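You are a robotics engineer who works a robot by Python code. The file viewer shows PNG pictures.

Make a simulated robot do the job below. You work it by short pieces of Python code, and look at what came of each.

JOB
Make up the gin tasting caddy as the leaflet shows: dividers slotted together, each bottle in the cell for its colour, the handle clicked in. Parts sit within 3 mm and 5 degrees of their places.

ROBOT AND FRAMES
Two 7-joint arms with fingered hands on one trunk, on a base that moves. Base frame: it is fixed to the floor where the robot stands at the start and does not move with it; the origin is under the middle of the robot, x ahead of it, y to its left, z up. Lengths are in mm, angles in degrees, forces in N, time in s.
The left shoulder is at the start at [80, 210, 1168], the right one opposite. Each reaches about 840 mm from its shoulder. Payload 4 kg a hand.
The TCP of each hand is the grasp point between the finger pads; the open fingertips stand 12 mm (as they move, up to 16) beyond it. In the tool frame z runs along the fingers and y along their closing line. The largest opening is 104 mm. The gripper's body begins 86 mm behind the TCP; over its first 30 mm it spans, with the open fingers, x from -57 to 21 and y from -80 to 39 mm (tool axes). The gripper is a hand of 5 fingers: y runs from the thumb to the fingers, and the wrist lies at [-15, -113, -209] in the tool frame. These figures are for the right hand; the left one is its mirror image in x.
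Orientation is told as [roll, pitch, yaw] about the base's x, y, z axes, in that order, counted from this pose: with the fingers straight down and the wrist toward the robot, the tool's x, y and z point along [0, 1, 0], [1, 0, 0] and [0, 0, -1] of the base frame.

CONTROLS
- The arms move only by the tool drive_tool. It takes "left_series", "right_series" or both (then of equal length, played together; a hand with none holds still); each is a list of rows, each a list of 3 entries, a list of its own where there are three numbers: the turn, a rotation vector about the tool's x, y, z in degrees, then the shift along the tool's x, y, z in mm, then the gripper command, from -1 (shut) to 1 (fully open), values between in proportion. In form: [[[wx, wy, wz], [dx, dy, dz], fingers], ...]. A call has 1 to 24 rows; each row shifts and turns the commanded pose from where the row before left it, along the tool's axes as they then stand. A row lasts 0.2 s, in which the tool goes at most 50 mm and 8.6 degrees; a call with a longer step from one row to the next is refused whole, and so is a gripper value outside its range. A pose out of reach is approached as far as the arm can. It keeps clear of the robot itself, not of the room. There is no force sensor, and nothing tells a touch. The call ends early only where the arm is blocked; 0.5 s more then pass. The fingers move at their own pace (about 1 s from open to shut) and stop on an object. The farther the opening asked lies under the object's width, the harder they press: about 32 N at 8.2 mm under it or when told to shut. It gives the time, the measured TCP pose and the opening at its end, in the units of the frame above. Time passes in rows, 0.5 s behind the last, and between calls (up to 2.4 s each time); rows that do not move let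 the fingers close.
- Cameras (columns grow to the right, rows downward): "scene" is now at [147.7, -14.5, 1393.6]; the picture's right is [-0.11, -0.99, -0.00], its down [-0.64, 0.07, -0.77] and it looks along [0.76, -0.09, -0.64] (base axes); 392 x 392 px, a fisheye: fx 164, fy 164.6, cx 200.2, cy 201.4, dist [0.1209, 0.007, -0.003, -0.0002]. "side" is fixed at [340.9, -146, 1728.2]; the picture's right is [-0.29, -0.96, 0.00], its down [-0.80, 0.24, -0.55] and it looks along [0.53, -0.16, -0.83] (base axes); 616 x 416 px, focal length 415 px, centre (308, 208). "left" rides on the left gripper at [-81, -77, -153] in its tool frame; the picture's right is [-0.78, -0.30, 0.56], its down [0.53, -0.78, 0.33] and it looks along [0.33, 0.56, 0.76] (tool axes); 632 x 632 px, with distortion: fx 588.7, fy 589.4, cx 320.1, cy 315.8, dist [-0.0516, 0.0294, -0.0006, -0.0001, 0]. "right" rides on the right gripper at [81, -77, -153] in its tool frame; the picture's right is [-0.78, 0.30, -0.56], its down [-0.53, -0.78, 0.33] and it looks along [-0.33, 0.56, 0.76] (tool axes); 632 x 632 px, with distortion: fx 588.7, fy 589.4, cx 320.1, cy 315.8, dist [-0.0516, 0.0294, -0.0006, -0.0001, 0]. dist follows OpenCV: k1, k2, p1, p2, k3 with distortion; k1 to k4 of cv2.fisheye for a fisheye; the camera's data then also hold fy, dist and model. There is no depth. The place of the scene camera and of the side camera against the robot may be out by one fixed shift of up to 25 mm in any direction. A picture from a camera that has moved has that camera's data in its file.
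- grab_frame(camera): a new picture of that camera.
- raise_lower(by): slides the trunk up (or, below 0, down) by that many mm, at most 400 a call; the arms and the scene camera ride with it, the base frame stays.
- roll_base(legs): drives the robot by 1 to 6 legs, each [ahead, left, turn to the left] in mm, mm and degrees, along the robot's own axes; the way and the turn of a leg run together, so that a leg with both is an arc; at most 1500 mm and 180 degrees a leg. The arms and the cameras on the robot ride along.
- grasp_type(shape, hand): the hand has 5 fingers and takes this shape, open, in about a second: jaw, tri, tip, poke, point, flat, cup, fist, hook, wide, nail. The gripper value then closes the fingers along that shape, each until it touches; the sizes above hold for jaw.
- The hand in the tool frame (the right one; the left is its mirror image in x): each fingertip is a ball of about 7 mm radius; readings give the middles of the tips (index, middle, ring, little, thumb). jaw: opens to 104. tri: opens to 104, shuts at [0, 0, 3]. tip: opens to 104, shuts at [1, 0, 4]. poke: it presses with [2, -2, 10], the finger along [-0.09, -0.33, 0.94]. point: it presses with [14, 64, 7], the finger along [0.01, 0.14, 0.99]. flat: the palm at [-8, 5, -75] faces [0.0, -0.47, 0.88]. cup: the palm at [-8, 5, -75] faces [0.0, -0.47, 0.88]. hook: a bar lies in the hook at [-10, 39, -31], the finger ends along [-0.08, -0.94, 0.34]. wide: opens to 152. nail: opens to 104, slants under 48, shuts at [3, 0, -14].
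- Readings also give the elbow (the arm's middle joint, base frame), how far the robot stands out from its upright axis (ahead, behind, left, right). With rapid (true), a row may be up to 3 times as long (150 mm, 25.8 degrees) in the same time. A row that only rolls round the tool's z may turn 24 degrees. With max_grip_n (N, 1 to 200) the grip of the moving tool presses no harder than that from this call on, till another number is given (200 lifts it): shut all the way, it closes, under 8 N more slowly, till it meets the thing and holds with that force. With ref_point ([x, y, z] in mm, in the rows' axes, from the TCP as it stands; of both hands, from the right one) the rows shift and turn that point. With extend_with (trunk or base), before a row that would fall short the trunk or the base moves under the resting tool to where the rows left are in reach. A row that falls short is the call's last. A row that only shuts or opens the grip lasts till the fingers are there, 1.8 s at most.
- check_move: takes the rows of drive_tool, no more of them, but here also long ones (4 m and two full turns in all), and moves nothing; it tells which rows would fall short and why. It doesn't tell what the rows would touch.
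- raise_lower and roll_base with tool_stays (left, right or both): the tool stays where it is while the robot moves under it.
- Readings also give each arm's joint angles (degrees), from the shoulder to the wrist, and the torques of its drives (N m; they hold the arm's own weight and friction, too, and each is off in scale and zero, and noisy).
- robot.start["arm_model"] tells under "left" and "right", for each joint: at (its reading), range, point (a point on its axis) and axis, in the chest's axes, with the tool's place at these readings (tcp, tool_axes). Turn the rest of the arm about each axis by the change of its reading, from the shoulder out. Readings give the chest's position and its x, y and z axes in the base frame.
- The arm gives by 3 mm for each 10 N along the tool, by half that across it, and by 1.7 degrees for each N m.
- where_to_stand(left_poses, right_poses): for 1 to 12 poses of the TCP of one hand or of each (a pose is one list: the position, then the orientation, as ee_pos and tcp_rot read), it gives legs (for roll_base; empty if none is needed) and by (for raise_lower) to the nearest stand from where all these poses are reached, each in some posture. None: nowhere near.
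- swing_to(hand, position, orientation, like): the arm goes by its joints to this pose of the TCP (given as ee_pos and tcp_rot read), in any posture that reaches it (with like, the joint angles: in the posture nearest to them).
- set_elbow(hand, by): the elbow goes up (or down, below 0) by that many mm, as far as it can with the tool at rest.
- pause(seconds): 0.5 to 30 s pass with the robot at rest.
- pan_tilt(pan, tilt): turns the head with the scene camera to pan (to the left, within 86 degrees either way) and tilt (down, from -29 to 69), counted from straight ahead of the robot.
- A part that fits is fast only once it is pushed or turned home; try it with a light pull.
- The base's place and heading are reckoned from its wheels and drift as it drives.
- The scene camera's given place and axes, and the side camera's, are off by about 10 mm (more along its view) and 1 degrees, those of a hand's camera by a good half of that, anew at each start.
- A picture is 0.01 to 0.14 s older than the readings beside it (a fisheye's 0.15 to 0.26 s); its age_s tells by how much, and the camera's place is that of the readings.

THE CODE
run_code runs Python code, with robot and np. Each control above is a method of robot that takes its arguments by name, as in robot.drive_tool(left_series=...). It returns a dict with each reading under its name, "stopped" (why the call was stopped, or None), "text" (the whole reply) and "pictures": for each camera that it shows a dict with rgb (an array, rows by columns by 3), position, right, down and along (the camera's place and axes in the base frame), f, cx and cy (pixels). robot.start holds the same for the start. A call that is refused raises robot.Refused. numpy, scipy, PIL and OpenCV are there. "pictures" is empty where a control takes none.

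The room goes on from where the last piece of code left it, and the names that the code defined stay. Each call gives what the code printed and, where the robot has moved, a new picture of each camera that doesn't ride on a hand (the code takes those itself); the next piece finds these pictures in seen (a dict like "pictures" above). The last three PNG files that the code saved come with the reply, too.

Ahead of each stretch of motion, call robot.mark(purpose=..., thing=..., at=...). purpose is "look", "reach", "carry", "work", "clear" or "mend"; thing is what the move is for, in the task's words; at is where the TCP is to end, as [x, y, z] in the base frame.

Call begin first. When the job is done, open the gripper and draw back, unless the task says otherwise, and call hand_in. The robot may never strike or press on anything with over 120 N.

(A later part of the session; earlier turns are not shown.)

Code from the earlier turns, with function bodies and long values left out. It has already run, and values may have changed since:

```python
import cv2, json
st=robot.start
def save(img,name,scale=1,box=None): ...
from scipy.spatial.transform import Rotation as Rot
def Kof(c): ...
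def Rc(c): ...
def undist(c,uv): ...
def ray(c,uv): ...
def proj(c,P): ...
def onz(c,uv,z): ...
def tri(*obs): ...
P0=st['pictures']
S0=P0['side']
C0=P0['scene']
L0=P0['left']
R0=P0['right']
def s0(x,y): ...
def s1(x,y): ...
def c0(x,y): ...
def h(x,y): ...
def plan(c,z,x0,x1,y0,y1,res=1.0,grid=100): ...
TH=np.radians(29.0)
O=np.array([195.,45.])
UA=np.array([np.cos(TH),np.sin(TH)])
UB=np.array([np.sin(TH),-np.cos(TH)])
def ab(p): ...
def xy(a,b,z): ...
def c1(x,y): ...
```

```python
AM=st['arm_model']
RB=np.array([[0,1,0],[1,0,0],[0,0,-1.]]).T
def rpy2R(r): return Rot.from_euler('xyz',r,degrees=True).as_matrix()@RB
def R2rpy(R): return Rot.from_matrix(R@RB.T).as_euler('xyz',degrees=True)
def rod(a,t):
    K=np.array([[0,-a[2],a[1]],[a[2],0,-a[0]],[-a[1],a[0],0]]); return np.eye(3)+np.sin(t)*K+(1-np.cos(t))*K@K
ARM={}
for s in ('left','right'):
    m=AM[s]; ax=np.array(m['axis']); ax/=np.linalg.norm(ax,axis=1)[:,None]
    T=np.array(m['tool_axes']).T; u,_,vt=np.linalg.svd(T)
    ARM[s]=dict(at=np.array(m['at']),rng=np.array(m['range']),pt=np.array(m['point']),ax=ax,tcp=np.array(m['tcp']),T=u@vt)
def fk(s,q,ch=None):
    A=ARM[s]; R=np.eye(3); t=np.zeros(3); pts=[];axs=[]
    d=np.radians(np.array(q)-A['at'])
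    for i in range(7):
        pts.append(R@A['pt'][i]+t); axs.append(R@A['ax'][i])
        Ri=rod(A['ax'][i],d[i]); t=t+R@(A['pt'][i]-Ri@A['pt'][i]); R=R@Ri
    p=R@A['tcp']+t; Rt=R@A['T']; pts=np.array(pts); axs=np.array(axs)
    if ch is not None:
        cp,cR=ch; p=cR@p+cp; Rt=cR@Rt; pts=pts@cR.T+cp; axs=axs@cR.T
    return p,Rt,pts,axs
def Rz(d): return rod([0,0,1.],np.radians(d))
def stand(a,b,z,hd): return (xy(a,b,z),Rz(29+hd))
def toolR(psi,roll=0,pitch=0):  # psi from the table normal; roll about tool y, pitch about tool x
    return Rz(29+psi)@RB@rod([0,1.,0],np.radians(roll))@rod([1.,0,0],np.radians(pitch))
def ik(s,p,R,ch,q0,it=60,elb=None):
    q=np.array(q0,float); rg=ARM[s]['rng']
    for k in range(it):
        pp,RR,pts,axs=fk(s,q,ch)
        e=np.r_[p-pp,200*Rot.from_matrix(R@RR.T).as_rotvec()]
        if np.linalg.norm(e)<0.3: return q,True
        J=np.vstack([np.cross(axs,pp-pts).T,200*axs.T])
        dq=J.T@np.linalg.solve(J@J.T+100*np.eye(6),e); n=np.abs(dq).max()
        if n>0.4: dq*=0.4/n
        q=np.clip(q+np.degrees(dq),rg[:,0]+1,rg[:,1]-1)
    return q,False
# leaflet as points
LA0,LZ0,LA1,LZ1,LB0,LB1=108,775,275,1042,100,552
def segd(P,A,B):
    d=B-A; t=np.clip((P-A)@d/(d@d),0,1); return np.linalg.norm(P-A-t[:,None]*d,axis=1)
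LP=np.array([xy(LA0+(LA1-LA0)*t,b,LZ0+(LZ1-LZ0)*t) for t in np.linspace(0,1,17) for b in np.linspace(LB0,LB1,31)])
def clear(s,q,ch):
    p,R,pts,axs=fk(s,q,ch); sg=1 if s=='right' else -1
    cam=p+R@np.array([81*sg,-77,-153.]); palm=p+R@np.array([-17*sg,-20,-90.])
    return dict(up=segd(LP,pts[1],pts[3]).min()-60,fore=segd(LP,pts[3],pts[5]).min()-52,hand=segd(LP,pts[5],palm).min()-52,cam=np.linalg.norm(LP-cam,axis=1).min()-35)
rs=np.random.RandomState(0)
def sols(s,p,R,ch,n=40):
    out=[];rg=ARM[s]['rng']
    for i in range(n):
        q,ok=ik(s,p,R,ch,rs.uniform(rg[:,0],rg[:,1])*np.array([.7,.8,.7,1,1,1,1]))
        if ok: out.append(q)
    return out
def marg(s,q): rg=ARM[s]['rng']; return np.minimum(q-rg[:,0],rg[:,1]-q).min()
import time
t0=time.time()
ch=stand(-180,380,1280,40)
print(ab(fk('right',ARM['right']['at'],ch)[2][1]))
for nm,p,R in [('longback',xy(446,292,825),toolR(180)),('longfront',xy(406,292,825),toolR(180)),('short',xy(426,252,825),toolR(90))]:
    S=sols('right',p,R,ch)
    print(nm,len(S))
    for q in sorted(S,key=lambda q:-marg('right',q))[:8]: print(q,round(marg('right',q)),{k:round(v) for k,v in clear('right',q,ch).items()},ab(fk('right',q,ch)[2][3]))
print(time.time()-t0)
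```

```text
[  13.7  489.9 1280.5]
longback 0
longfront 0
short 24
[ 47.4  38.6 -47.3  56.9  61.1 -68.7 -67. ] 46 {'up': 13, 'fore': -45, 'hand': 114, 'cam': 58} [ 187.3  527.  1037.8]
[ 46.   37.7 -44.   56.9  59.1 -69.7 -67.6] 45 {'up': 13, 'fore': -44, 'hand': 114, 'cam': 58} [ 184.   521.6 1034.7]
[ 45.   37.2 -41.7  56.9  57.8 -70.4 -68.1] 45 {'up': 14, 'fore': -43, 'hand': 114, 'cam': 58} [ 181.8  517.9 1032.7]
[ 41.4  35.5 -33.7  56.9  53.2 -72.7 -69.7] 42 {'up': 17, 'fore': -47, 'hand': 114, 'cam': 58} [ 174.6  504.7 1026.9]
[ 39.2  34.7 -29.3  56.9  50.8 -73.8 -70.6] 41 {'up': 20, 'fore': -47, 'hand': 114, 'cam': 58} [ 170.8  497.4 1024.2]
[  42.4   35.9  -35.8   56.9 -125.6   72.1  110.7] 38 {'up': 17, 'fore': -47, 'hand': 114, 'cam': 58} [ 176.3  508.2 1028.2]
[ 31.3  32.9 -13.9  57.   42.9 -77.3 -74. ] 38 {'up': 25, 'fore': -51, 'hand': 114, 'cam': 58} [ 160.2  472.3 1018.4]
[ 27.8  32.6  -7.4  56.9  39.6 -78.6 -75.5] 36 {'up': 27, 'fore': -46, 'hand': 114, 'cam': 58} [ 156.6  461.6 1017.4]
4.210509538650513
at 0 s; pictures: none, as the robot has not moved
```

```python
def wrap(a): return (np.array(a)+180)%360-180
def sub1(a,u,v):
    u=u-a*(a@u); v=v-a*(a@v); return np.arctan2(a@np.cross(u,v),u@v)
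def sub2(a1,a2,u,v):
    c=a1@a2; al=(c*(a2@u)-a1@v)/(c*c-1); be=(c*(a1@v)-a2@u)/(c*c-1); x=np.cross(a1,a2)
    g=(u@u-al*al-be*be-2*al*be*c)/(x@x)
    if g<0: return []
    out=[]
    for sg in (1,-1):
        z=al*a1+be*a2+sg*np.sqrt(g)*x; out.append((sub1(a1,z,v),sub1(a2,u,z)))
    return out
def dec3(a1,a2,a3,R):
    out=[]
    for t1,t2 in sub2(a1,a2,a3,R@a3):
        M=(rod(a1,t1)@rod(a2,t2)).T@R; w=np.cross(a3,a2); out.append((t1,t2,sub1(a3,w,M@w)))
    return out
def frame(u,v):
    x=u/np.linalg.norm(u); z=np.cross(u,v); z/=np.linalg.norm(z); return np.array([x,np.cross(z,x),z]).T
def aik(s,p,R,ch,phi):
    # phi: elbow swivel, 0 = down, + = outward
    A=ARM[s]; cp,cR=ch; p=cR.T@(p-cp); R=cR.T@R
    S,E0,W0=A['pt'][1],A['pt'][3],A['pt'][5]; Rt=R@A['T'].T; W=p+Rt@(W0-A['tcp'])
    l1=np.linalg.norm(E0-S); l2=np.linalg.norm(W0-E0); d=np.linalg.norm(W-S)
    if d>l1+l2-0.5 or d<100: return []
    n=(W-S)/d; k=(l1*l1-l2*l2+d*d)/(2*d); r=np.sqrt(l1*l1-k*k)
    dn=np.array([0,0,-1.]); dn=dn-n*(n@dn); dn/=np.linalg.norm(dn); o=np.cross(dn,n)*(1 if s=='right' else -1)
    E=S+k*n+r*(np.cos(np.radians(phi))*dn+np.sin(np.radians(phi))*o)
    R3=frame(E-S,W-E)@frame(E0-S,W0-E0).T
    t4=sub1(A['ax'][3],W0-E0,R3.T@(W-E)); R4=R3@rod(A['ax'][3],t4); out=[]
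    for a in dec3(*A['ax'][:3],R3):
        for w in dec3(*A['ax'][4:],R4.T@Rt):
            q=wrap(A['at']+np.degrees(list(a)+[t4]+list(w)))
            if marg(s,q)>0: out.append(q)
    return out
ch=stand(-180,380,1280,40)
for phi in (0,30,60,90,120):
    for q in aik('right',xy(426,252,825),toolR(90),ch,phi): print(phi,q,ab(fk('right',q,ch)[0]),ab(fk('right',q,ch)[2][3]),{k:round(v) for k,v in clear('right',q,ch).items()})
def best(s,p,R,ch,phis=range(0,151,15)):
    b=(-999,None,None)
    for phi in phis:
        for q in aik(s,p,R,ch,phi):
            sc=min(min(clear(s,q,ch).values())/2,marg(s,q)-(0),q[3]-20)
            if sc>b[0]: b=(sc,phi,q)
    return b
for s,hds in (('right',(30,50,70)),('left',(-30,-50,-70))):
  res=[]
  for hd in hds:
    for bs in (200,300,400,500,600):
      for z in (1150,1220,1290):
        sh=ab(fk(s,ARM[s]['at'],stand(-180,0,z,hd))[2][1]); ch=stand(-180,bs-sh[1],z,hd)
        for roll in (-30,0,30):
            r=[best(s,xy(a,292,zz),toolR(180,roll),ch,range(0,151,30)) for a,zz in ((446,825),(406,825))]
            res.append((round(min(x[0] for x in r)),hd,bs,z,roll,r[0][1],r[0][2]))
  for x in sorted(res,key=lambda x:-x[0])[:10]: print(s,x)
```

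```text
0 [ 23.7  32.5   0.   56.9  35.9 -79.9 -77.2] [426. 252. 825.] [ 152.8  449.4 1017. ] {'up': 31, 'fore': -50, 'hand': 114, 'cam': 58}
0 [  23.7   32.5    0.    56.9 -144.1   79.9  102.8] [426.1 252.  825. ] [ 152.8  449.4 1017. ] {'up': 31, 'fore': -50, 'hand': 114, 'cam': 58}
30 [ 46.5  38.  -45.2  56.9  59.8 -69.4 -67.4] [426. 252. 825.] [ 185.2  523.5 1035.8] {'up': 13, 'fore': -43, 'hand': 114, 'cam': 58}
30 [  46.5   38.   -45.2   56.9 -120.2   69.4  112.6] [426.1 252.  825.1] [ 185.2  523.5 1035.8] {'up': 13, 'fore': -43, 'hand': 114, 'cam': 58}
60 [ 56.   50.5 -78.6  56.9  84.1 -55.9 -62.5] [426. 252. 825.] [ 228.9  571.9 1087.1] {'up': 8, 'fore': -19, 'hand': 114, 'cam': 58}
60 [ 56.   50.5 -78.6  56.9 -95.9  55.9 117.5] [426.  252.  825.1] [ 228.9  571.9 1087.1] {'up': 8, 'fore': -19, 'hand': 114, 'cam': 58}
90 [  55.5   64.7 -104.8   56.9  112.3  -41.9  -65.1] [426. 252. 825.] [ 272.2  581.7 1157.3] {'up': 59, 'fore': 40, 'hand': 114, 'cam': 58}
90 [  55.5   64.7 -104.8   56.9  -67.7   41.9  114.9] [426.1 252.  825.1] [ 272.2  581.7 1157.3] {'up': 59, 'fore': 40, 'hand': 114, 'cam': 58}
120 [  48.8   77.3 -129.1   56.9  151.7  -31.3  -81.1] [426. 252. 825.] [ 303.5  550.2 1227.5] {'up': 128, 'fore': 79, 'hand': 114, 'cam': 58}
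120 [  48.8   77.3 -129.1   56.9  -28.3   31.3   98.9] [426.1 252.  825.1] [ 303.5  550.2 1227.5] {'up': 128, 'fore': 79, 'hand': 114, 'cam': 58}
right (21, 70, 500, 1150, -30, 120, array([  75.2,   86.3, -122.9,   41.4,  -25.3,   89.4,   12.7]))
right (19, 50, 400, 1150, -30, 120, array([  66.1,   86.3, -122.9,   41.4,  -30.1,   95.7,    4.9]))
right (16, 50, 500, 1150, -30, 120, array([  53. ,   85. , -122.6,   35.5,  -25.4,   92.5,   11.4]))
right (16, 70, 300, 1220, 0, 120, array([  85. ,   80.9, -124.5,   40.2,  -54.9,   96. ,   19.6]))
right (16, 70, 400, 1150, 0, 120, array([  75.1,   88.8, -122.3,   42.9,  133.6,  -99.4, -148.9]))
right (16, 70, 400, 1220, -30, 120, array([  84.4,   78. , -124.8,   36.7,  -32.5,   91.4,    0.5]))
right (14, 50, 300, 1220, 0, 120, array([  62.5,   79.6, -123.9,   34.1,  -55.2,   98.2,   17.1]))
right (14, 70, 400, 1220, 0, 120, array([  71.4,   79.5, -123.9,   33.6,  131. ,  -96. , -153.6]))
right (13, 50, 300, 1150, -30, 120, array([  75.6,   85.7, -122.8,   38.5,  -35.8,  102.5,   -4.1]))
right (13, 50, 300, 1150, 0, 120, array([  66.2,   88.8, -122.3,   43.4,  127.6, -102.1, -158.5]))
left (19, -50, 200, 1150, 30, 120, array([  68.2,   86.7, -123. ,   42.4,  -30.9,   96.2,    3.9]))
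left (17, -70, 200, 1220, 0, 120, array([  74.2,   80.3, -124.2,   36.5,  130.2,  -95.3, -153.9]))
left (16, -70, 200, 1150, 0, 120, array([  77.8,   89.5, -122.4,   45.5,  132.9,  -99. , -149.4]))
left (15, -50, 300, 1220, 0, 120, array([  64.8,   80.1, -124.1,   35.4,  -56.1,   98.1,   16.1]))
left (14, -50, 200, 1150, 0, 120, array([  55.7,   88.2, -122.2,   39.7,  132.4, -101.3, -151.7]))
left (14, -70, 200, 1220, 30, 120, array([  86.7,   78.5, -125. ,   38. ,  -33.4,   91.8,   -0.4]))
left (13, -50, 300, 1150, 0, 120, array([  68.4,   89.2, -122.3,   44.5,  -53.3,  102.2,   20.3]))
left (13, -70, 300, 1220, 0, 120, array([  87.3,   81.4, -124.6,   41.5,  -55.9,   96. ,   18.7]))
left (12, -50, 200, 1220, 30, 120, array([  63.9,   77.1, -124.3,   31.5,  -33.4,   94.9,   -2. ]))
left (12, -50, 300, 1150, 30, 120, array([  77.2,   85.8, -122.8,   38.1,  -36.8,  103.5,   -5.6]))
at 0 s; pictures: none, as the robot has not moved
```

```python
def grab(cam,n=1):
    fr=[robot.grab_frame(camera=cam)['pictures'][cam] for i in range(n)]
    c=dict(fr[-1]); c['rgb']=np.clip(np.mean([f['rgb'].astype(float) for f in fr],0)+.5,0,255).astype(np.uint8); return c
S1=grab('side',8); C1=grab('scene',8)
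def rect(c,P0_,ex,ey,w,hh,res):
    U,V=np.meshgrid(np.arange(0,w,res),np.arange(0,hh,res)); P=P0_+U[...,None]*ex+V[...,None]*ey
    uv=proj(c,P.reshape(-1,3)).reshape(U.shape+(2,)).astype(np.float32)
    return cv2.remap(c['rgb'],uv[...,0],uv[...,1],cv2.INTER_LANCZOS4)
TL=xy(265,95,1042); ey=xy(108,95,775)-TL; ey/=np.linalg.norm(ey); ex=np.r_[UB,0]
save(rect(S1,TL,ex,ey,470,320,0.35),'leaf_side.png')
TL2=xy(283,95,1042); ey2=xy(108,95,775)-TL2; ey2/=np.linalg.norm(ey2)
save(rect(C1,TL2,ex,ey2,480,330,0.4),'leaf_scene.png')
```

```text
at 0 s; pictures: leaf_side.png, leaf_scene.png
```

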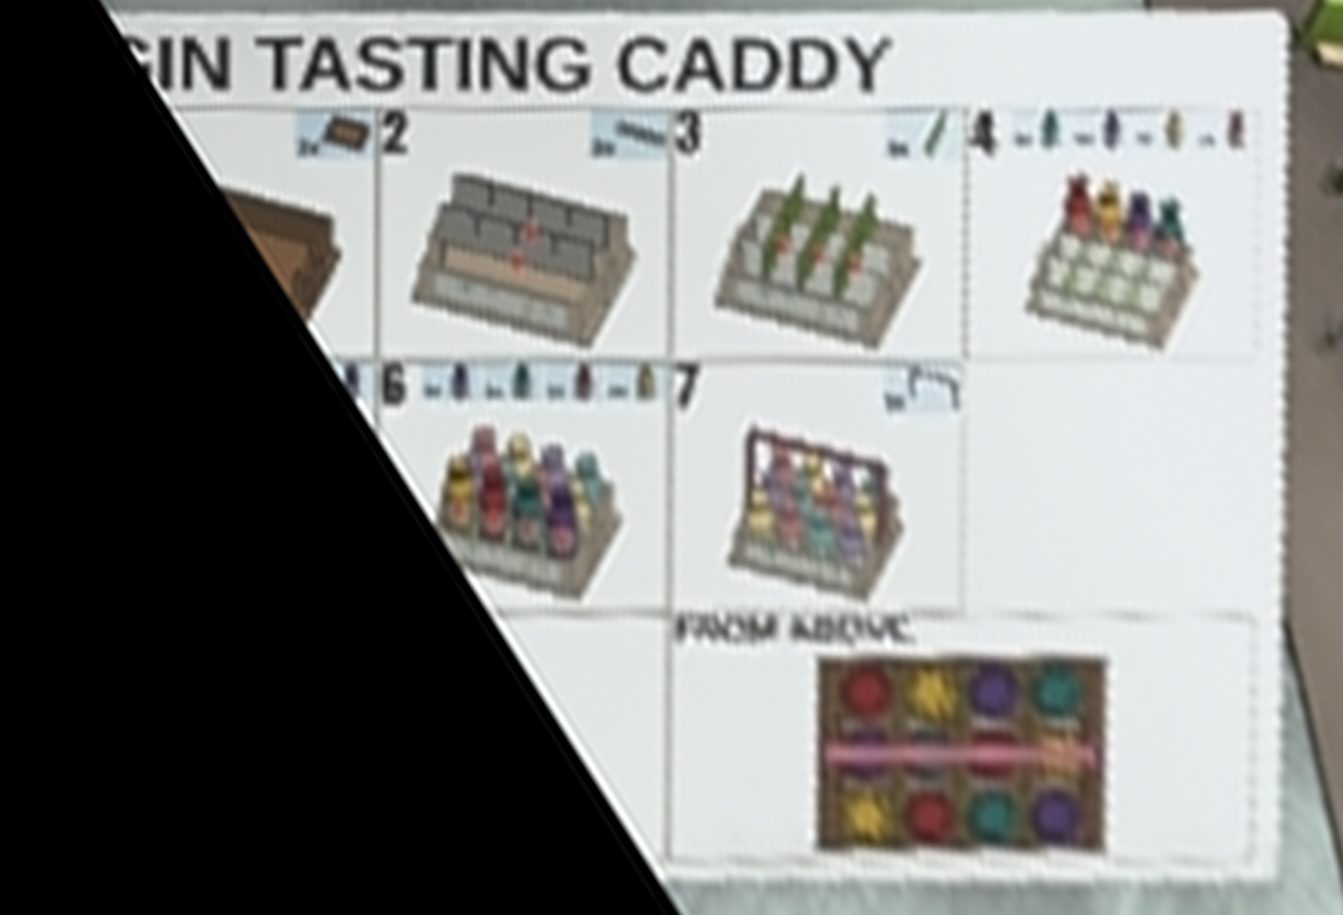

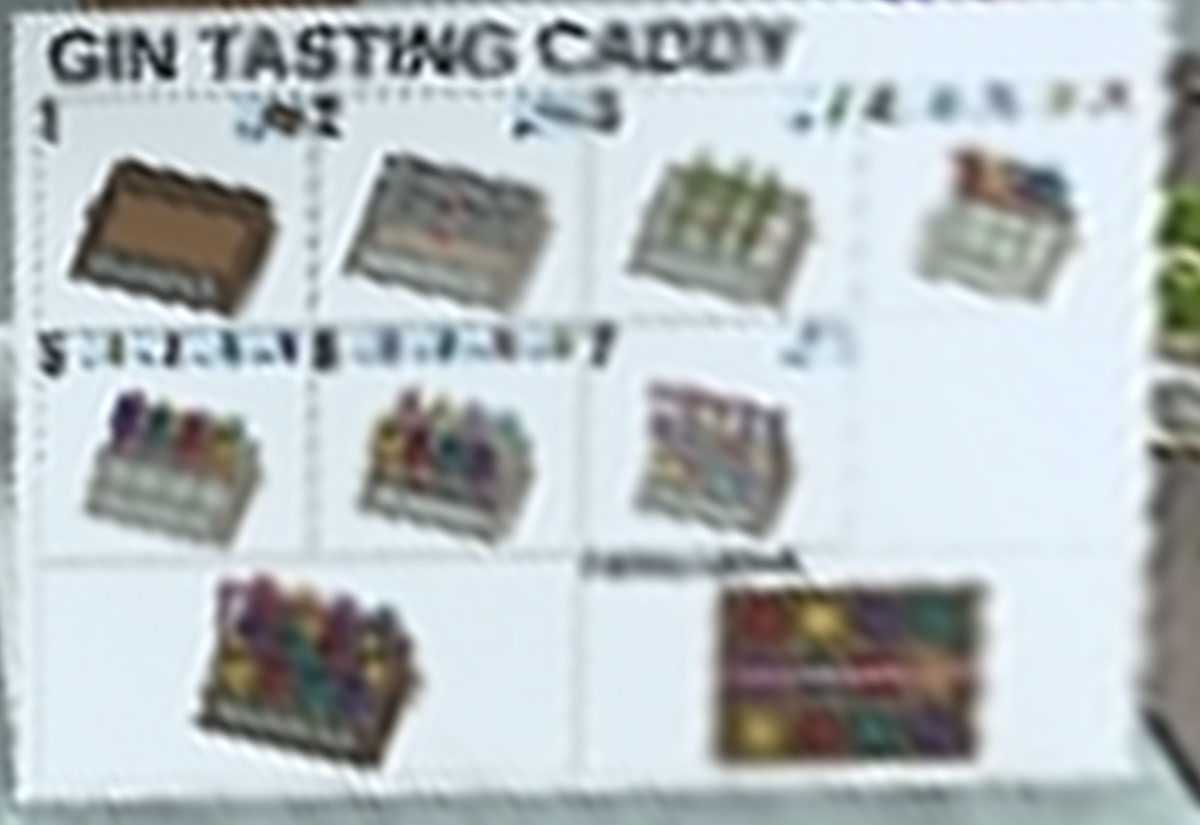

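```python
def lstand(bs,z,hd,a=-175):
    sh=ab(fk('left',ARM['left']['at'],stand(a,0,z,hd))[2][1]); return stand(a,bs-sh[1],z,hd)
def table(ch,poses,phis=(60,75,90,105,120,135)):
    for nm,p,R in poses:
        line=nm.ljust(10)
        for phi in phis:
            Q=aik('left',p,R,ch,phi)
            if not Q: line+=f'| {phi}: --              '; continue
            c=min(clear('left',Q[0],ch).values())
            m={('-' if q[5]<0 else '+'):round(marg('left',np.r_[q[:3],60,q[4:]])) for q in Q}
            line+=f"| {phi}: c{c:4.0f} -{m.get('-',0):<3}+{m.get('+',0):<3}  "
        if Q: line+=f' j4 {Q[0][3]:.0f}'
        print(line)
PA=[('pick1',xy(127,686,828),toolR(173)),('pick2',xy(215,715,828),toolR(173)),('pick2up',xy(215,715,930),toolR(173)),('via',xy(400,650,930),toolR(178)),('back',xy(446,292,825),toolR(180)),('backup',xy(446,292,900),toolR(180)),('front',xy(406,292,825),toolR(180))]
for hd,bs,z in [(-45,250,1200),(-60,300,1200),(-60,380,1200),(-60,300,1240)]:
    print(hd,bs,z); table(lstand(bs,z,hd),PA)
PB=[('pickS1',xy(175,705,828),toolR(-7)),('pickS3',xy(340,700,828),toolR(-7)),('shortL',xy(426,252,825),toolR(90)),('shortR',xy(426,332,825),toolR(90)),
('botBL',xy(466,232,875),toolR(90)),('botML',xy(426,232,875),toolR(110)),('botFL',xy(386,232,875),toolR(120)),('botFR',xy(386,352,875),toolR(120)),('handle0',xy(426,292,900),toolR(0)),('handle180',xy(426,292,900),toolR(180)),
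('Y1',xy(408,1105,878),toolR(-30)),('T3',xy(125,1101,878),toolR(-30)),('P2',xy(305,1147,878),toolR(-30)),('P1',xy(441,659,878),toolR(30)),('R1',xy(172,810,878),toolR(0))]
for hd,bs,z in [(-45,560,1240),(-60,560,1280)]:
    print(hd,bs,z); table(lstand(bs,z,hd),PB)
print(robot.check_move(left_series=[[[0,0,0],[0,0,-200],1]])['text'])
```

```text
88 -20 +22   | 135: c 108 -9  +9     j4 52
-60 300 1200
pick1     | 60: c -51 -24 +24   | 75: c -34 -32 +32   | 90: c -11 -39 +39   | 105: c  13 -32 +34   | 120: c  31 -17 +22   | 135: c  31 -0  +9     j4 65
pick2     | 60: c -40 -18 +18   | 75: c -16 -23 +23   | 90: c   4 -27 +27   | 105: c  22 -31 +32   | 120: c  38 -16 +23   | 135: c  53 -1  +9     j4 41
pick2up   | 60: c  -3 -10 +10   | 75: c  34 -16 +16   | 90: c  69 -21 +21   | 105: c  69 -26 +26   | 120: c  69 -14 +27   | 135: c  69 -0  +13    j4 50
via       | 60: c  53 -1  +1    | 75: c  61 -2  +2    | 90: c  70 -2  +2    | 105: c  78 -3  +3    | 120: c  86 -4  +3    | 135: c  92 -4  +4     j4 5
back      | 60: --              | 75: c -14 -2  +2    | 90: c  21 -8  +8    | 105: c  54 -13 +13   | 120: c  82 -12 +18   | 135: c 104 -8  +9     j4 45
backup    | 60: --              | 75: --              | 90: c  56 -1  +1    | 105: c  92 -7  +7    | 120: c 121 -13 +13   | 135: c 142 -11 +12    j4 52
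front     | 60: --              | 75: c -25 -3  +3    | 90: c  16 -10 +10   | 105: c  58 -17 +17   | 120: c  92 -18 +22   | 135: c 115 -9  +9     j4 60
-60 380 1200
pick1     | 60: c -53 -23 +23   | 75: c -39 -33 +33   | 90: c  -8 -41 +41   | 105: c  21 -31 +31   | 120: c  31 -20 +20   | 135: c  31 -5  +8     j4 84
pick2     | 60: c -54 -16 +16   | 75: c -13 -24 +24   | 90: c  18 -32 +32   | 105: c  40 -34 +34   | 120: c  61 -20 +22   | 135: c  72 -5  +9     j4 64
pick2up   | 60: c -15 -8  +8    | 75: c  30 -17 +17   | 90: c  69 -25 +25   | 105: c  69 -29 +31   | 120: c  69 -16 +23   | 135: c  69 -2  +14    j4 72
via       | 60: --              | 75: c  48 -2  +2    | 90: c  74 -7  +7    | 105: c  98 -11 +11   | 120: c 120 -15 +15   | 135: c 134 -7  +12    j4 39
back      | 60: --              | 75: c -17 -0  +0    | 90: c  16 -6  +6    | 105: c  49 -6  +11   | 120: c  79 -4  +16   | 135: c 101 -0  +9     j4 43
backup    | 60: --              | 75: --              | 90: --              | 105: c  90 -5  +5    | 120: c 121 -7  +11   | 135: c 143 -3  +12    j4 50
front     | 60: --              | 75: --              | 90: c  15 -7  +7    | 105: c  50 -10 +10   | 120: c  80 -9  +13   | 135: c 104 -5  +9     j4 58
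-60 300 1240
pick1     | 60: c -35 -27 +27   | 75: c -20 -35 +35   | 90: c  -0 -42 +42   | 105: c  22 -32 +32   | 120: c  31 -17 +20   | 135: c  31 -1  +7     j4 60
pick2     | 60: c -23 -21 +21   | 75: c  -5 -25 +25   | 90: c  12 -29 +29   | 105: c  29 -32 +33   | 120: c  44 -17 +23   | 135: c  57 -2  +9     j4 34
pick2up   | 60: c  20 -13 +13   | 75: c  54 -19 +19   | 90: c  69 -24 +24   | 105: c  69 -29 +29   | 120: c  69 -15 +25   | 135: c  69 -0  +11    j4 47
via       | 60: --              | 75: --              | 90: --              | 105: --              | 120: --              | 135: --              
back      | 60: c -19 -1  +1    | 75: c   9 -6  +6    | 90: c  40 -11 +11   | 105: c  70 -12 +16   | 120: c  97 -10 +20   | 135: c 118 -6  +8     j4 39
backup    | 60: --              | 75: --              | 90: c  76 -5  +5    | 105: c 112 -11 +11   | 120: c 141 -14 +16   | 135: c 146 -10 +10    j4 49
front     | 60: --              | 75: c  -1 -6  +6    | 90: c  36 -13 +13   | 105: c  73 -19 +20   | 120: c 101 -16 +20   | 135: c 121 -7  +7     j4 54
-45 560 1240
pickS1    | 60: c -18 -1  +0    | 75: c   1 -2  +0    | 90: c  26 -1  +0    | 105: --              | 120: --              | 135: --              
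pickS3    | 60: c   7 -13 +0    | 75: c   1 -20 +0    | 90: c  -1 -21 +0    | 105: c  10 -15 +2    | 120: c  29 -7  +5    | 135: --              
shortL    | 60: c -49 -14 +0    | 75: c -32 -5  +5    | 90: --              | 105: c   9 -1  +1    | 120: c  28 -6  +6    | 135: c  44 -7  +7     j4 68
shortR    | 60: c -50 -2  +0    | 75: c -31 -2  +2    | 90: c  -7 -4  +4    | 105: c  17 -8  +8    | 120: c  37 -13 +13   | 135: c  53 -6  +6     j4 76
botBL     | 60: c -11 -5  +2    | 75: c  11 -3  +3    | 90: c  35 -3  +3    | 105: c  57 -6  +6    | 120: c  77 -9  +9    | 135: c  93 -9  +9     j4 61
botML     | 60: c -11 -4  +4    | 75: c  11 -3  +3    | 90: c  35 -3  +3    | 105: c  57 -5  +5    | 120: c  77 -9  +9    | 135: c  92 -9  +9     j4 60
botFL     | 60: c -13 -8  +6    | 75: --              | 90: --              | 105: c  50 -1  +1    | 120: c  68 -5  +5    | 135: c  76 -9  +9     j4 65
botFR     | 60: --              | 75: c   7 -3  +3    | 90: c  34 -7  +7    | 105: c  60 -10 +10   | 120: c  76 -15 +15   | 135: c  76 -9  +9     j4 78
handle0   | 60: c  10 -9  +3    | 75: --              | 90: --              | 105: --              | 120: --              | 135: --              
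handle180 | 60: --              | 75: --              | 90: c  72 -2  +2    | 105: c  87 -5  +5    | 120: c 102 -7  +7    | 135: c 114 -10 +10    j4 20
Y1        | 60: c 148 -56 +13   | 75: c 153 -52 +26   | 90: c 164 -49 +39   | 105: c 177 -39 +39   | 120: c 191 -25 +25   | 135: c 204 -10 +10    j4 26
T3        | 60: c 166 -29 +3    | 75: c 177 -32 +15   | 90: c 196 -36 +27   | 105: c 216 -35 +35   | 120: c 235 -22 +22   | 135: c 248 -9  +9     j4 61
P2        | 60: c 175 -53 +8    | 75: c 180 -53 +21   | 90: c 189 -49 +34   | 105: c 201 -39 +39   | 120: c 214 -24 +24   | 135: c 226 -10 +10    j4 29
P1        | 60: c -25 -19 +0    | 75: c   7 -23 +10   | 90: c  38 -29 +20   | 105: c  65 -29 +29   | 120: c  87 -19 +19   | 135: c 103 -8  +8     j4 96
R1        | 60: --              | 75: c  28 -3  +3    | 90: c  94 -11 +11   | 105: c 153 -17 +20   | 120: c 198 -10 +14   | 135: c 198 -3  +4     j4 116
-60 560 1280
pickS1    | 60: c  -1 -8  +0    | 75: --              | 90: --              | 105: --              | 120: --              | 135: --              
pickS3    | 60: c  11 -21 +0    | 75: c   3 -5  +0    | 90: c   2 -14 +0    | 105: c  14 -9  +0    | 120: c  33 -2  +0    | 135: --              
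shortL    | 60: c -39 -17 +0    | 75: c -21 -9  +7    | 90: c  -2 -1  +1    | 105: --              | 120: --              | 135: --              
shortR    | 60: c -41 -19 +0    | 75: c -20 -10 +8    | 90: c   3 -1  +1    | 105: --              | 120: --              | 135: c  59 -4  +4     j4 74
botBL     | 60: c   2 -11 +0    | 75: c  24 -3  +3    | 90: --              | 105: --              | 120: --              | 135: --              
botML     | 60: c   2 -11 +2    | 75: c  23 -3  +3    | 90: --              | 105: --              | 120: --              | 135: --              
botFL     | 60: c  -1 -12 +4    | 75: c  18 -4  +4    | 90: --              | 105: --              | 120: --              | 135: --              
botFR     | 60: c  -6 -2  +2    | 75: c  19 -5  +5    | 90: --              | 105: --              | 120: --              | 135: c  76 -6  +6     j4 78
handle0   | 60: c  14 -13 +7    | 75: c  19 -3  +1    | 90: --              | 105: --              | 120: --              | 135: --              
handle180 | 60: c  57 -1  +1    | 75: c  72 -3  +3    | 90: c  89 -6  +6    | 105: c 105 -7  +8    | 120: c 120 -7  +10   | 135: c 127 -9  +10    j4 23
Y1        | 60: c 162 -58 +11   | 75: c 169 -56 +23   | 90: c 180 -53 +36   | 105: c 193 -38 +38   | 120: c 207 -24 +24   | 135: c 220 -10 +10    j4 23
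T3        | 60: c 176 -33 +1    | 75: c 192 -35 +13   | 90: c 212 -39 +25   | 105: c 233 -33 +33   | 120: c 251 -21 +21   | 135: c 263 -8  +8     j4 57
P2        | 60: c 190 -57 +6    | 75: c 196 -56 +19   | 90: c 206 -53 +32   | 105: c 218 -38 +38   | 120: c 230 -24 +24   | 135: c 240 -10 +10    j4 25
P1        | 60: c  -9 -15 +0    | 75: c  20 -17 +6    | 90: c  49 -21 +15   | 105: c  74 -24 +24   | 120: c  94 -15 +15   | 135: c 108 -4  +4     j4 95
R1        | 60: c  -7 -3  +0    | 75: c  57 -7  +7    | 90: c 123 -13 +13   | 105: c 179 -12 +16   | 120: c 198 -4  +9    | 135: c 198 -0  +0     j4 112
every row is in reach
left fingertips at the last pose, as now bent (base frame): [[485.0, 184.0, 1140.0], [486.0, 201.0, 1139.0], [487.0, 218.0, 1143.0], [484.0, 233.0, 1162.0], [368.0, 190.0, 1141.0]]
at 0 s; pictures: scene, side
```

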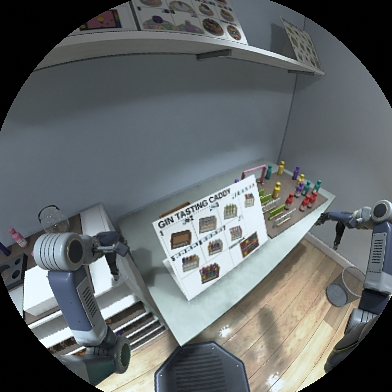

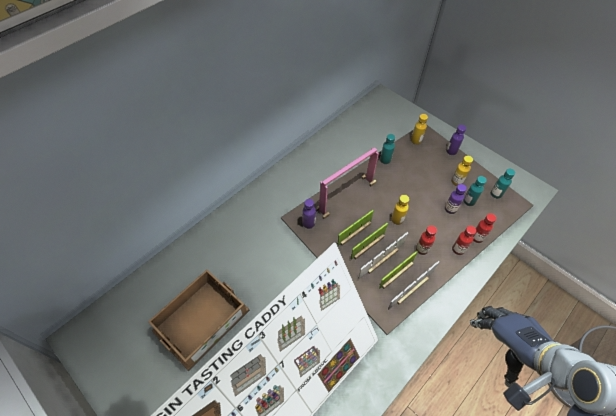

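```python
def sstand(s,bs,z,hd,a=-175):
    sh=ab(fk(s,ARM[s]['at'],stand(a,0,z,hd))[2][1]); return stand(a,bs-sh[1],z,hd)
def okphis(s,p,R,ch,phis=(15,30,45,60,75,90,105,120,135),cm=25,mm=8):
    out=[]
    for phi in phis:
        Q=aik(s,p,R,ch,phi)
        if not Q:
            continue
        if Q[0][3]<24: return []
        if max(marg(s,q) for q in Q)>=mm and min(clear(s,Q[0],ch).values())>=cm: out.append(phi)
    return out
def score(s,ch):
    T={'sL':(426,252,825,(90,-90)),'sR':(426,332,825,(90,-90)),'BL':(466,232,875,(45,90,-45)),'FL':(386,232,875,(90,125,-90)),'FR':(386,352,875,(90,125,-90)),
       'Y1':(408,1105,878,(-50,0)),'T3':(125,1101,878,(-50,0)),'pS':(175,705,828,(-7,173))}
    r={}
    for k,(a,b,z,ps) in T.items():
        r[k]=max(((psi,okphis(s,xy(a,b,z),toolR(psi),ch)) for psi in ps),key=lambda x:len(x[1]))
    return r
t0=time.time(); RES=[]
for s,hds in (('right',(0,20,40)),('left',(-20,-35))):
  for hd in hds:
    for bs in (500,580,660):
      for z in (1200,1290):
        r=score(s,sstand(s,bs,z,hd)); RES.append((s,hd,bs,z,r))
        print(s,hd,bs,z,' '.join(f"{k}:{v[0]}/{v[1][0]}-{v[1][-1]}" if v[1] else f"{k}:--" for k,v in r.items()))
print(time.time()-t0)
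```

```text
right 0 500 1200 sL:-- sR:90/135-135 BL:45/105-135 FL:-- FR:125/90-135 Y1:-- T3:-50/15-135 pS:-7/15-120
right 0 500 1290 sL:-- sR:-- BL:45/75-135 FL:-- FR:-90/90-135 Y1:-- T3:-50/15-135 pS:-7/15-75
right 0 580 1200 sL:-- sR:-- BL:45/105-135 FL:-- FR:-- Y1:-- T3:0/15-135 pS:-7/15-120
right 0 580 1290 sL:-- sR:-- BL:-- FL:-- FR:-- Y1:-- T3:-50/15-120 pS:-7/15-75
right 0 660 1200 sL:-- sR:-- BL:-- FL:-- FR:-- Y1:-50/15-135 T3:-50/15-60 pS:-7/15-105
right 0 660 1290 sL:-- sR:-- BL:-- FL:-- FR:-- Y1:-- T3:-50/15-60 pS:-7/15-75
right 20 500 1200 sL:90/105-135 sR:90/105-135 BL:45/90-135 FL:125/90-135 FR:125/90-135 Y1:-- T3:-- pS:-7/15-60
right 20 500 1290 sL:90/90-120 sR:90/105-120 BL:90/60-135 FL:125/60-135 FR:125/75-135 Y1:-- T3:-- pS:-7/15-75
right 20 580 1200 sL:90/105-135 sR:90/105-135 BL:45/90-135 FL:125/90-135 FR:125/90-135 Y1:-- T3:-50/30-45 pS:-7/15-60
right 20 580 1290 sL:90/90-135 sR:90/90-120 BL:45/75-135 FL:-- FR:125/60-135 Y1:-- T3:-50/30-60 pS:-7/15-75
right 20 660 1200 sL:-- sR:90/105-135 BL:45/90-135 FL:-- FR:125/75-135 Y1:-50/15-135 T3:-50/30-60 pS:-7/15-60
right 20 660 1290 sL:-- sR:90/90-135 BL:-- FL:-- FR:-- Y1:-50/15-135 T3:-50/30-60 pS:-7/15-75
right 40 500 1200 sL:90/105-135 sR:90/105-135 BL:45/90-135 FL:125/90-135 FR:125/90-135 Y1:-- T3:-- pS:-7/15-60
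right 40 500 1290 sL:90/90-120 sR:90/90-120 BL:45/75-120 FL:125/75-120 FR:125/75-120 Y1:-- T3:-50/45-45 pS:-7/15-75
right 40 580 1200 sL:90/90-135 sR:90/90-135 BL:45/90-135 FL:125/90-135 FR:125/75-135 Y1:-- T3:-50/30-45 pS:-7/15-60
right 40 580 1290 sL:90/90-120 sR:90/75-120 BL:90/60-135 FL:125/60-135 FR:125/60-120 Y1:-- T3:-50/30-60 pS:-7/15-75
right 40 660 1200 sL:90/90-135 sR:90/75-135 BL:45/90-135 FL:125/90-135 FR:125/60-135 Y1:-50/45-45 T3:-50/30-60 pS:-7/15-45
right 40 660 1290 sL:90/75-135 sR:90/75-120 BL:45/60-135 FL:-- FR:125/60-135 Y1:-50/45-60 T3:-50/30-60 pS:-7/15-75
left -20 500 1200 sL:90/135-135 sR:90/120-135 BL:90/105-135 FL:125/105-135 FR:90/105-135 Y1:-- T3:-50/15-135 pS:-7/15-120
left -20 500 1290 sL:90/120-120 sR:90/120-120 BL:90/75-135 FL:125/75-120 FR:125/75-120 Y1:-- T3:-50/15-135 pS:-7/15-90
left -20 580 1200 sL:90/135-135 sR:90/135-135 BL:90/105-135 FL:125/105-135 FR:90/105-135 Y1:-- T3:-50/15-135 pS:-7/15-90
left -20 580 1290 sL:-- sR:90/120-120 BL:90/60-135 FL:125/75-135 FR:125/75-120 Y1:-- T3:0/15-135 pS:-7/15-45
left -20 660 1200 sL:-- sR:90/135-135 BL:45/120-135 FL:90/120-135 FR:125/105-135 Y1:-50/15-135 T3:-50/15-135 pS:-7/15-60
left -20 660 1290 sL:-- sR:-- BL:45/105-135 FL:90/105-135 FR:125/75-135 Y1:-50/15-135 T3:-50/15-120 pS:-7/15-75
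left -35 500 1200 sL:90/120-135 sR:90/120-135 BL:90/90-135 FL:125/105-135 FR:90/105-135 Y1:-- T3:-50/15-135 pS:-7/15-105
left -35 500 1290 sL:90/120-120 sR:-90/105-135 BL:90/75-120 FL:125/75-120 FR:90/90-120 Y1:-- T3:-50/15-135 pS:-7/15-90
left -35 580 1200 sL:90/135-135 sR:90/120-135 BL:90/105-135 FL:125/105-135 FR:90/105-135 Y1:-50/15-135 T3:-50/15-135 pS:-7/15-45
left -35 580 1290 sL:90/120-120 sR:90/120-120 BL:90/75-135 FL:125/75-120 FR:125/75-120 Y1:-- T3:0/15-135 pS:-7/15-45
left -35 660 1200 sL:-- sR:90/135-135 BL:90/105-135 FL:125/105-135 FR:125/105-135 Y1:-50/15-135 T3:-50/15-135 pS:173/105-120
left -35 660 1290 sL:-- sR:90/120-120 BL:45/120-135 FL:125/60-135 FR:125/75-120 Y1:0/15-135 T3:-50/15-120 pS:-7/15-60
10.560036420822144
at 0 s; pictures: none, as the robot has not moved
```

```python
robot.mark(purpose='look',thing='the room between the base and the table',at=[428,189,943])
r=robot.pan_tilt(pan=0,tilt=69); print(r['text'])
C2=grab('scene',4); print({a:b for a,b in C2.items() if a!='rgb'})
save(C2['rgb'],'scene2.png',3)
save(plan(C2,0,-900,700,-1300,700,2,200),'p_floor.png')
```

```text
clock: 1.3
left_ee_pos: [428.2, 189.0, 943.1]
left_tcp_rot: [0.1, 0.3, 0.0]
left_opening: 103.8
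left_shape: jaw
left_fingertips: [[-5.8, 58.0, 2.9], [10.7, 58.7, 3.5], [28.0, 59.4, -0.1], [43.2, 57.1, -19.2], [0.3, -59.3, 1.8]]
left_joint angles: [-1.3, 22.8, 0.2, 126.7, -0.9, -112.5, 0.5]
left_joint torques: [-0.61, 6.97, 0.34, 3.78, 0.12, 0.99, 0.08]
left_elbow: [179.2, 210.1, 884.0]
right_ee_pos: [430.1, -535.1, 918.7]
right_tcp_rot: [0.1, 0.1, 0.0]
right_opening: 103.3
right_shape: jaw
right_fingertips: [[5.7, 57.9, 3.4], [-10.9, 58.8, 3.8], [-27.7, 58.9, 0.1], [-42.8, 57.2, -19.3], [-0.7, -59.2, 2.0]]
right_joint angles: [79.7, 48.0, -37.2, 85.3, 51.9, -90.4, -28.3]
right_joint torques: [-1.79, 16.85, 1.88, 3.45, 0.63, 0.44, 0.02]
right_elbow: [104.8, -421.8, 955.7]
trunk travel left (down, up): [-543.0, 297.0]
robot x, y, heading: [1.3, 1.8, 0.0]
stands out: [506.0, 270.0, 275.0, 598.0]
chest position: [1.9, -1.2, 1169.3]
chest axes: [[1.0, 0.0, -0.0019], [0.0, 1.0, 0.0011], [0.0019, -0.0011, 1.0]]
head pan, tilt: [0.0, 68.7]
{'position': array([ 103.1,   -1.4, 1346. ]), 'right': array([ 0., -1., -0.]), 'down': array([-0.9, -0. , -0.4]), 'along': array([ 0.4,  0. , -0.9]), 'f': 164.0, 'cx': 200.2, 'cy': 201.4, 'fy': 164.6, 'dist': array([ 0.1,  0. , -0. , -0. ]), 'model': 'fisheye', 'age_s': 0.173}
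at 1 s; pictures: scene, side, scene2.png, p_floor.png
```

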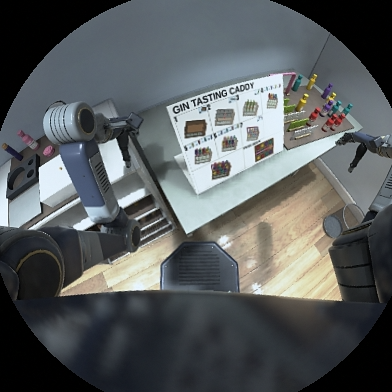

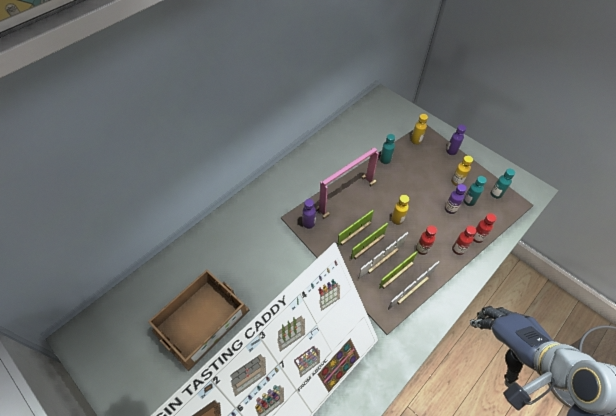

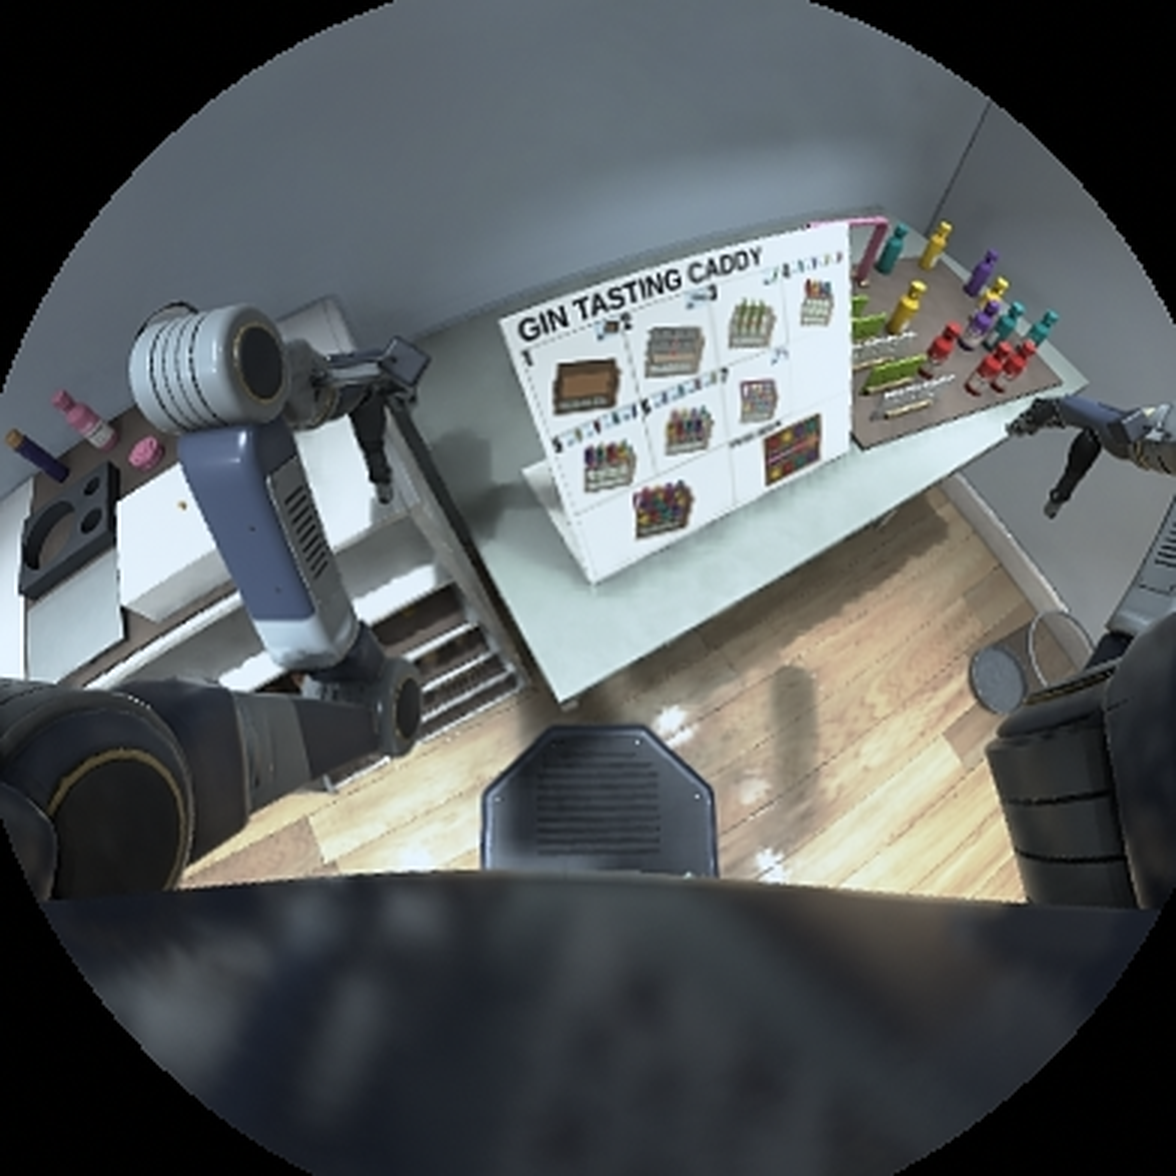

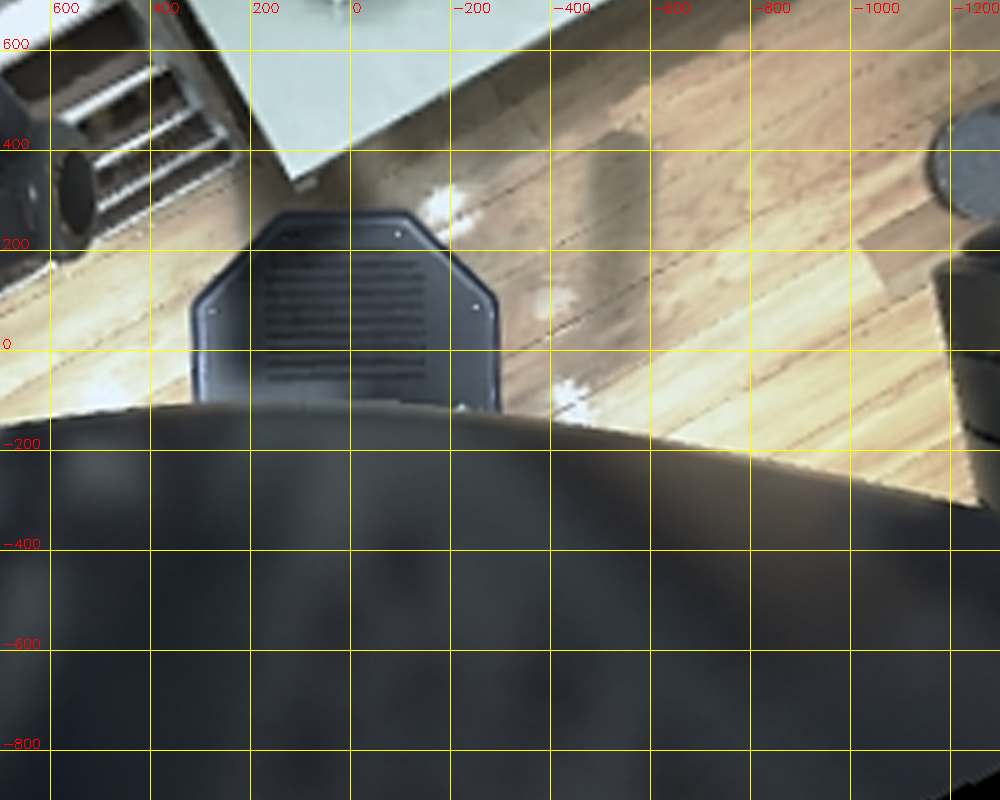

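```python
def show(ch,poses,phis=(100,120),s='left'):
    for nm,p,R in poses:
        for phi in phis:
            Q=aik(s,p,R,ch,phi)
            if not Q: print(nm,phi,'--'); continue
            c=clear(s,Q[0],ch)
            print(nm.ljust(8),phi,np.round(Q[0][:4]),[np.round(q[4:]).tolist() for q in Q],{k:round(v) for k,v in c.items()})
PA=[('pick1',xy(127,700,828),toolR(173)),('pick2',xy(215,730,828),toolR(173)),('pick2up',xy(215,730,930),toolR(173)),('via',xy(340,660,930),toolR(178)),('back',xy(446,307,825),toolR(180)),('backup',xy(446,307,900),toolR(180)),('front',xy(406,307,825),toolR(180)),
('g1',xy(175,705,828),toolR(173)),('g3',xy(335,700,828),toolR(173)),('g3up',xy(335,700,920),toolR(173)),('sL',xy(426,252,825),toolR(90)),('sR',xy(426,332,825),toolR(90)),('sRup',xy(426,332,900),toolR(90))]
ch=sstand('left',380,1220,-45,-162); print(ab(ch[0]),ch[0],ab(fk('left',ARM['left']['at'],ch)[2][1]))
show(ch,PA)
```

```text
[-162.   474.4 1220. ] [ 283.3 -448.5 1220. ] [  42.4  380.  1220. ]
pick1    100 [  24.   77. -113.   78.] [[122.0, -66.0, -100.0], [-58.0, 66.0, 80.0]] {'up': 66, 'fore': 20, 'hand': 121, 'cam': 45}
pick1    120 [  17.   88. -128.   78.] [[142.0, -57.0, -110.0], [-38.0, 57.0, 70.0]] {'up': 120, 'fore': 57, 'hand': 121, 'cam': 45}
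pick2    100 [  21.   76. -109.   57.] [[125.0, -79.0, -114.0], [-55.0, 79.0, 66.0]] {'up': 60, 'fore': 37, 'hand': 148, 'cam': 85}
pick2    120 [  16.   85. -126.   57.] [[144.0, -72.0, -121.0], [-36.0, 72.0, 59.0]] {'up': 104, 'fore': 67, 'hand': 148, 'cam': 85}
pick2up  100 [  25.   87. -104.   66.] [[129.0, -85.0, -106.0], [-51.0, 85.0, 74.0]] {'up': 110, 'fore': 101, 'hand': 147, 'cam': 83}
pick2up  120 [  20.   97. -121.   66.] [[147.0, -78.0, -114.0], [-33.0, 78.0, 66.0]] {'up': 156, 'fore': 131, 'hand': 147, 'cam': 83}
via      100 [  36.   86. -103.   55.] [[127.0, -96.0, -120.0], [-53.0, 96.0, 60.0]] {'up': 107, 'fore': 123, 'hand': 101, 'cam': 118}
via      120 [  33.   95. -121.   55.] [[144.0, -90.0, -127.0], [-36.0, 90.0, 53.0]] {'up': 145, 'fore': 144, 'hand': 101, 'cam': 118}
back     100 [  71.   75. -106.   39.] [[101.0, -104.0, -166.0], [-79.0, 104.0, 14.0]] {'up': 46, 'fore': 52, 'hand': 177, 'cam': 221}
back     120 [  68.   81. -124.   39.] [[120.0, -98.0, -169.0], [-60.0, 98.0, 11.0]] {'up': 84, 'fore': 87, 'hand': 177, 'cam': 221}
backup   100 [  75.   83. -104.   48.] [[106.0, -110.0, -161.0], [-74.0, 110.0, 19.0]] {'up': 87, 'fore': 93, 'hand': 146, 'cam': 213}
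backup   120 [  72.   91. -122.   48.] [[123.0, -103.0, -165.0], [-57.0, 103.0, 15.0]] {'up': 130, 'fore': 132, 'hand': 146, 'cam': 213}
front    100 [  80.   76. -109.   54.] [[102.0, -101.0, -159.0], [-78.0, 101.0, 21.0]] {'up': 50, 'fore': 46, 'hand': 144, 'cam': 183}
front    120 [  75.   84. -126.   54.] [[120.0, -93.0, -162.0], [-60.0, 93.0, 18.0]] {'up': 98, 'fore': 86, 'hand': 144, 'cam': 183}
g1       100 [  25.   77. -112.   71.] [[123.0, -72.0, -107.0], [-57.0, 72.0, 73.0]] {'up': 65, 'fore': 25, 'hand': 121, 'cam': 50}
g1       120 [  20.   87. -127.   71.] [[143.0, -64.0, -116.0], [-37.0, 64.0, 64.0]] {'up': 114, 'fore': 56, 'hand': 121, 'cam': 50}
g3       100 [  21.   75. -105.   33.] [[122.0, -94.0, -133.0], [-58.0, 94.0, 47.0]] {'up': 51, 'fore': 54, 'hand': 161, 'cam': 141}
g3       120 [  19.   80. -124.   33.] [[141.0, -90.0, -137.0], [-39.0, 90.0, 43.0]] {'up': 81, 'fore': 72, 'hand': 161, 'cam': 141}
g3up     100 [  26.   85. -103.   44.] [[126.0, -99.0, -125.0], [-54.0, 99.0, 55.0]] {'up': 99, 'fore': 110, 'hand': 135, 'cam': 133}
g3up     120 [  23.   92. -121.   44.] [[144.0, -93.0, -130.0], [-36.0, 93.0, 50.0]] {'up': 133, 'fore': 132, 'hand': 135, 'cam': 133}
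sL       100 [  91.   77. -116.   86.] [[53.0, -92.0, 141.0], [-127.0, 92.0, -39.0]] {'up': 65, 'fore': 21, 'hand': 84, 'cam': 206}
sL       120 [  83.   89. -129.   86.] [[67.0, -81.0, 148.0], [-113.0, 81.0, -32.0]] {'up': 123, 'fore': 52, 'hand': 84, 'cam': 206}
sR       100 [  78.   77. -115.   84.] [[59.0, -96.0, 151.0], [-121.0, 96.0, -29.0]] {'up': 59, 'fore': 37, 'hand': 84, 'cam': 206}
sR       120 [  70.   88. -129.   84.] [[74.0, -84.0, 156.0], [-106.0, 84.0, -24.0]] {'up': 121, 'fore': 64, 'hand': 84, 'cam': 206}
sRup     100 [  80.   86. -109.   91.] [[66.0, -103.0, 149.0], [-114.0, 103.0, -31.0]] {'up': 101, 'fore': 81, 'hand': 83, 'cam': 198}
sRup     120 [  74.   98. -123.   91.] [[80.0, -90.0, 153.0], [-100.0, 90.0, -27.0]] {'up': 163, 'fore': 98, 'hand': 83, 'cam': 198}
at 1 s; pictures: none, as the robot has not moved
```

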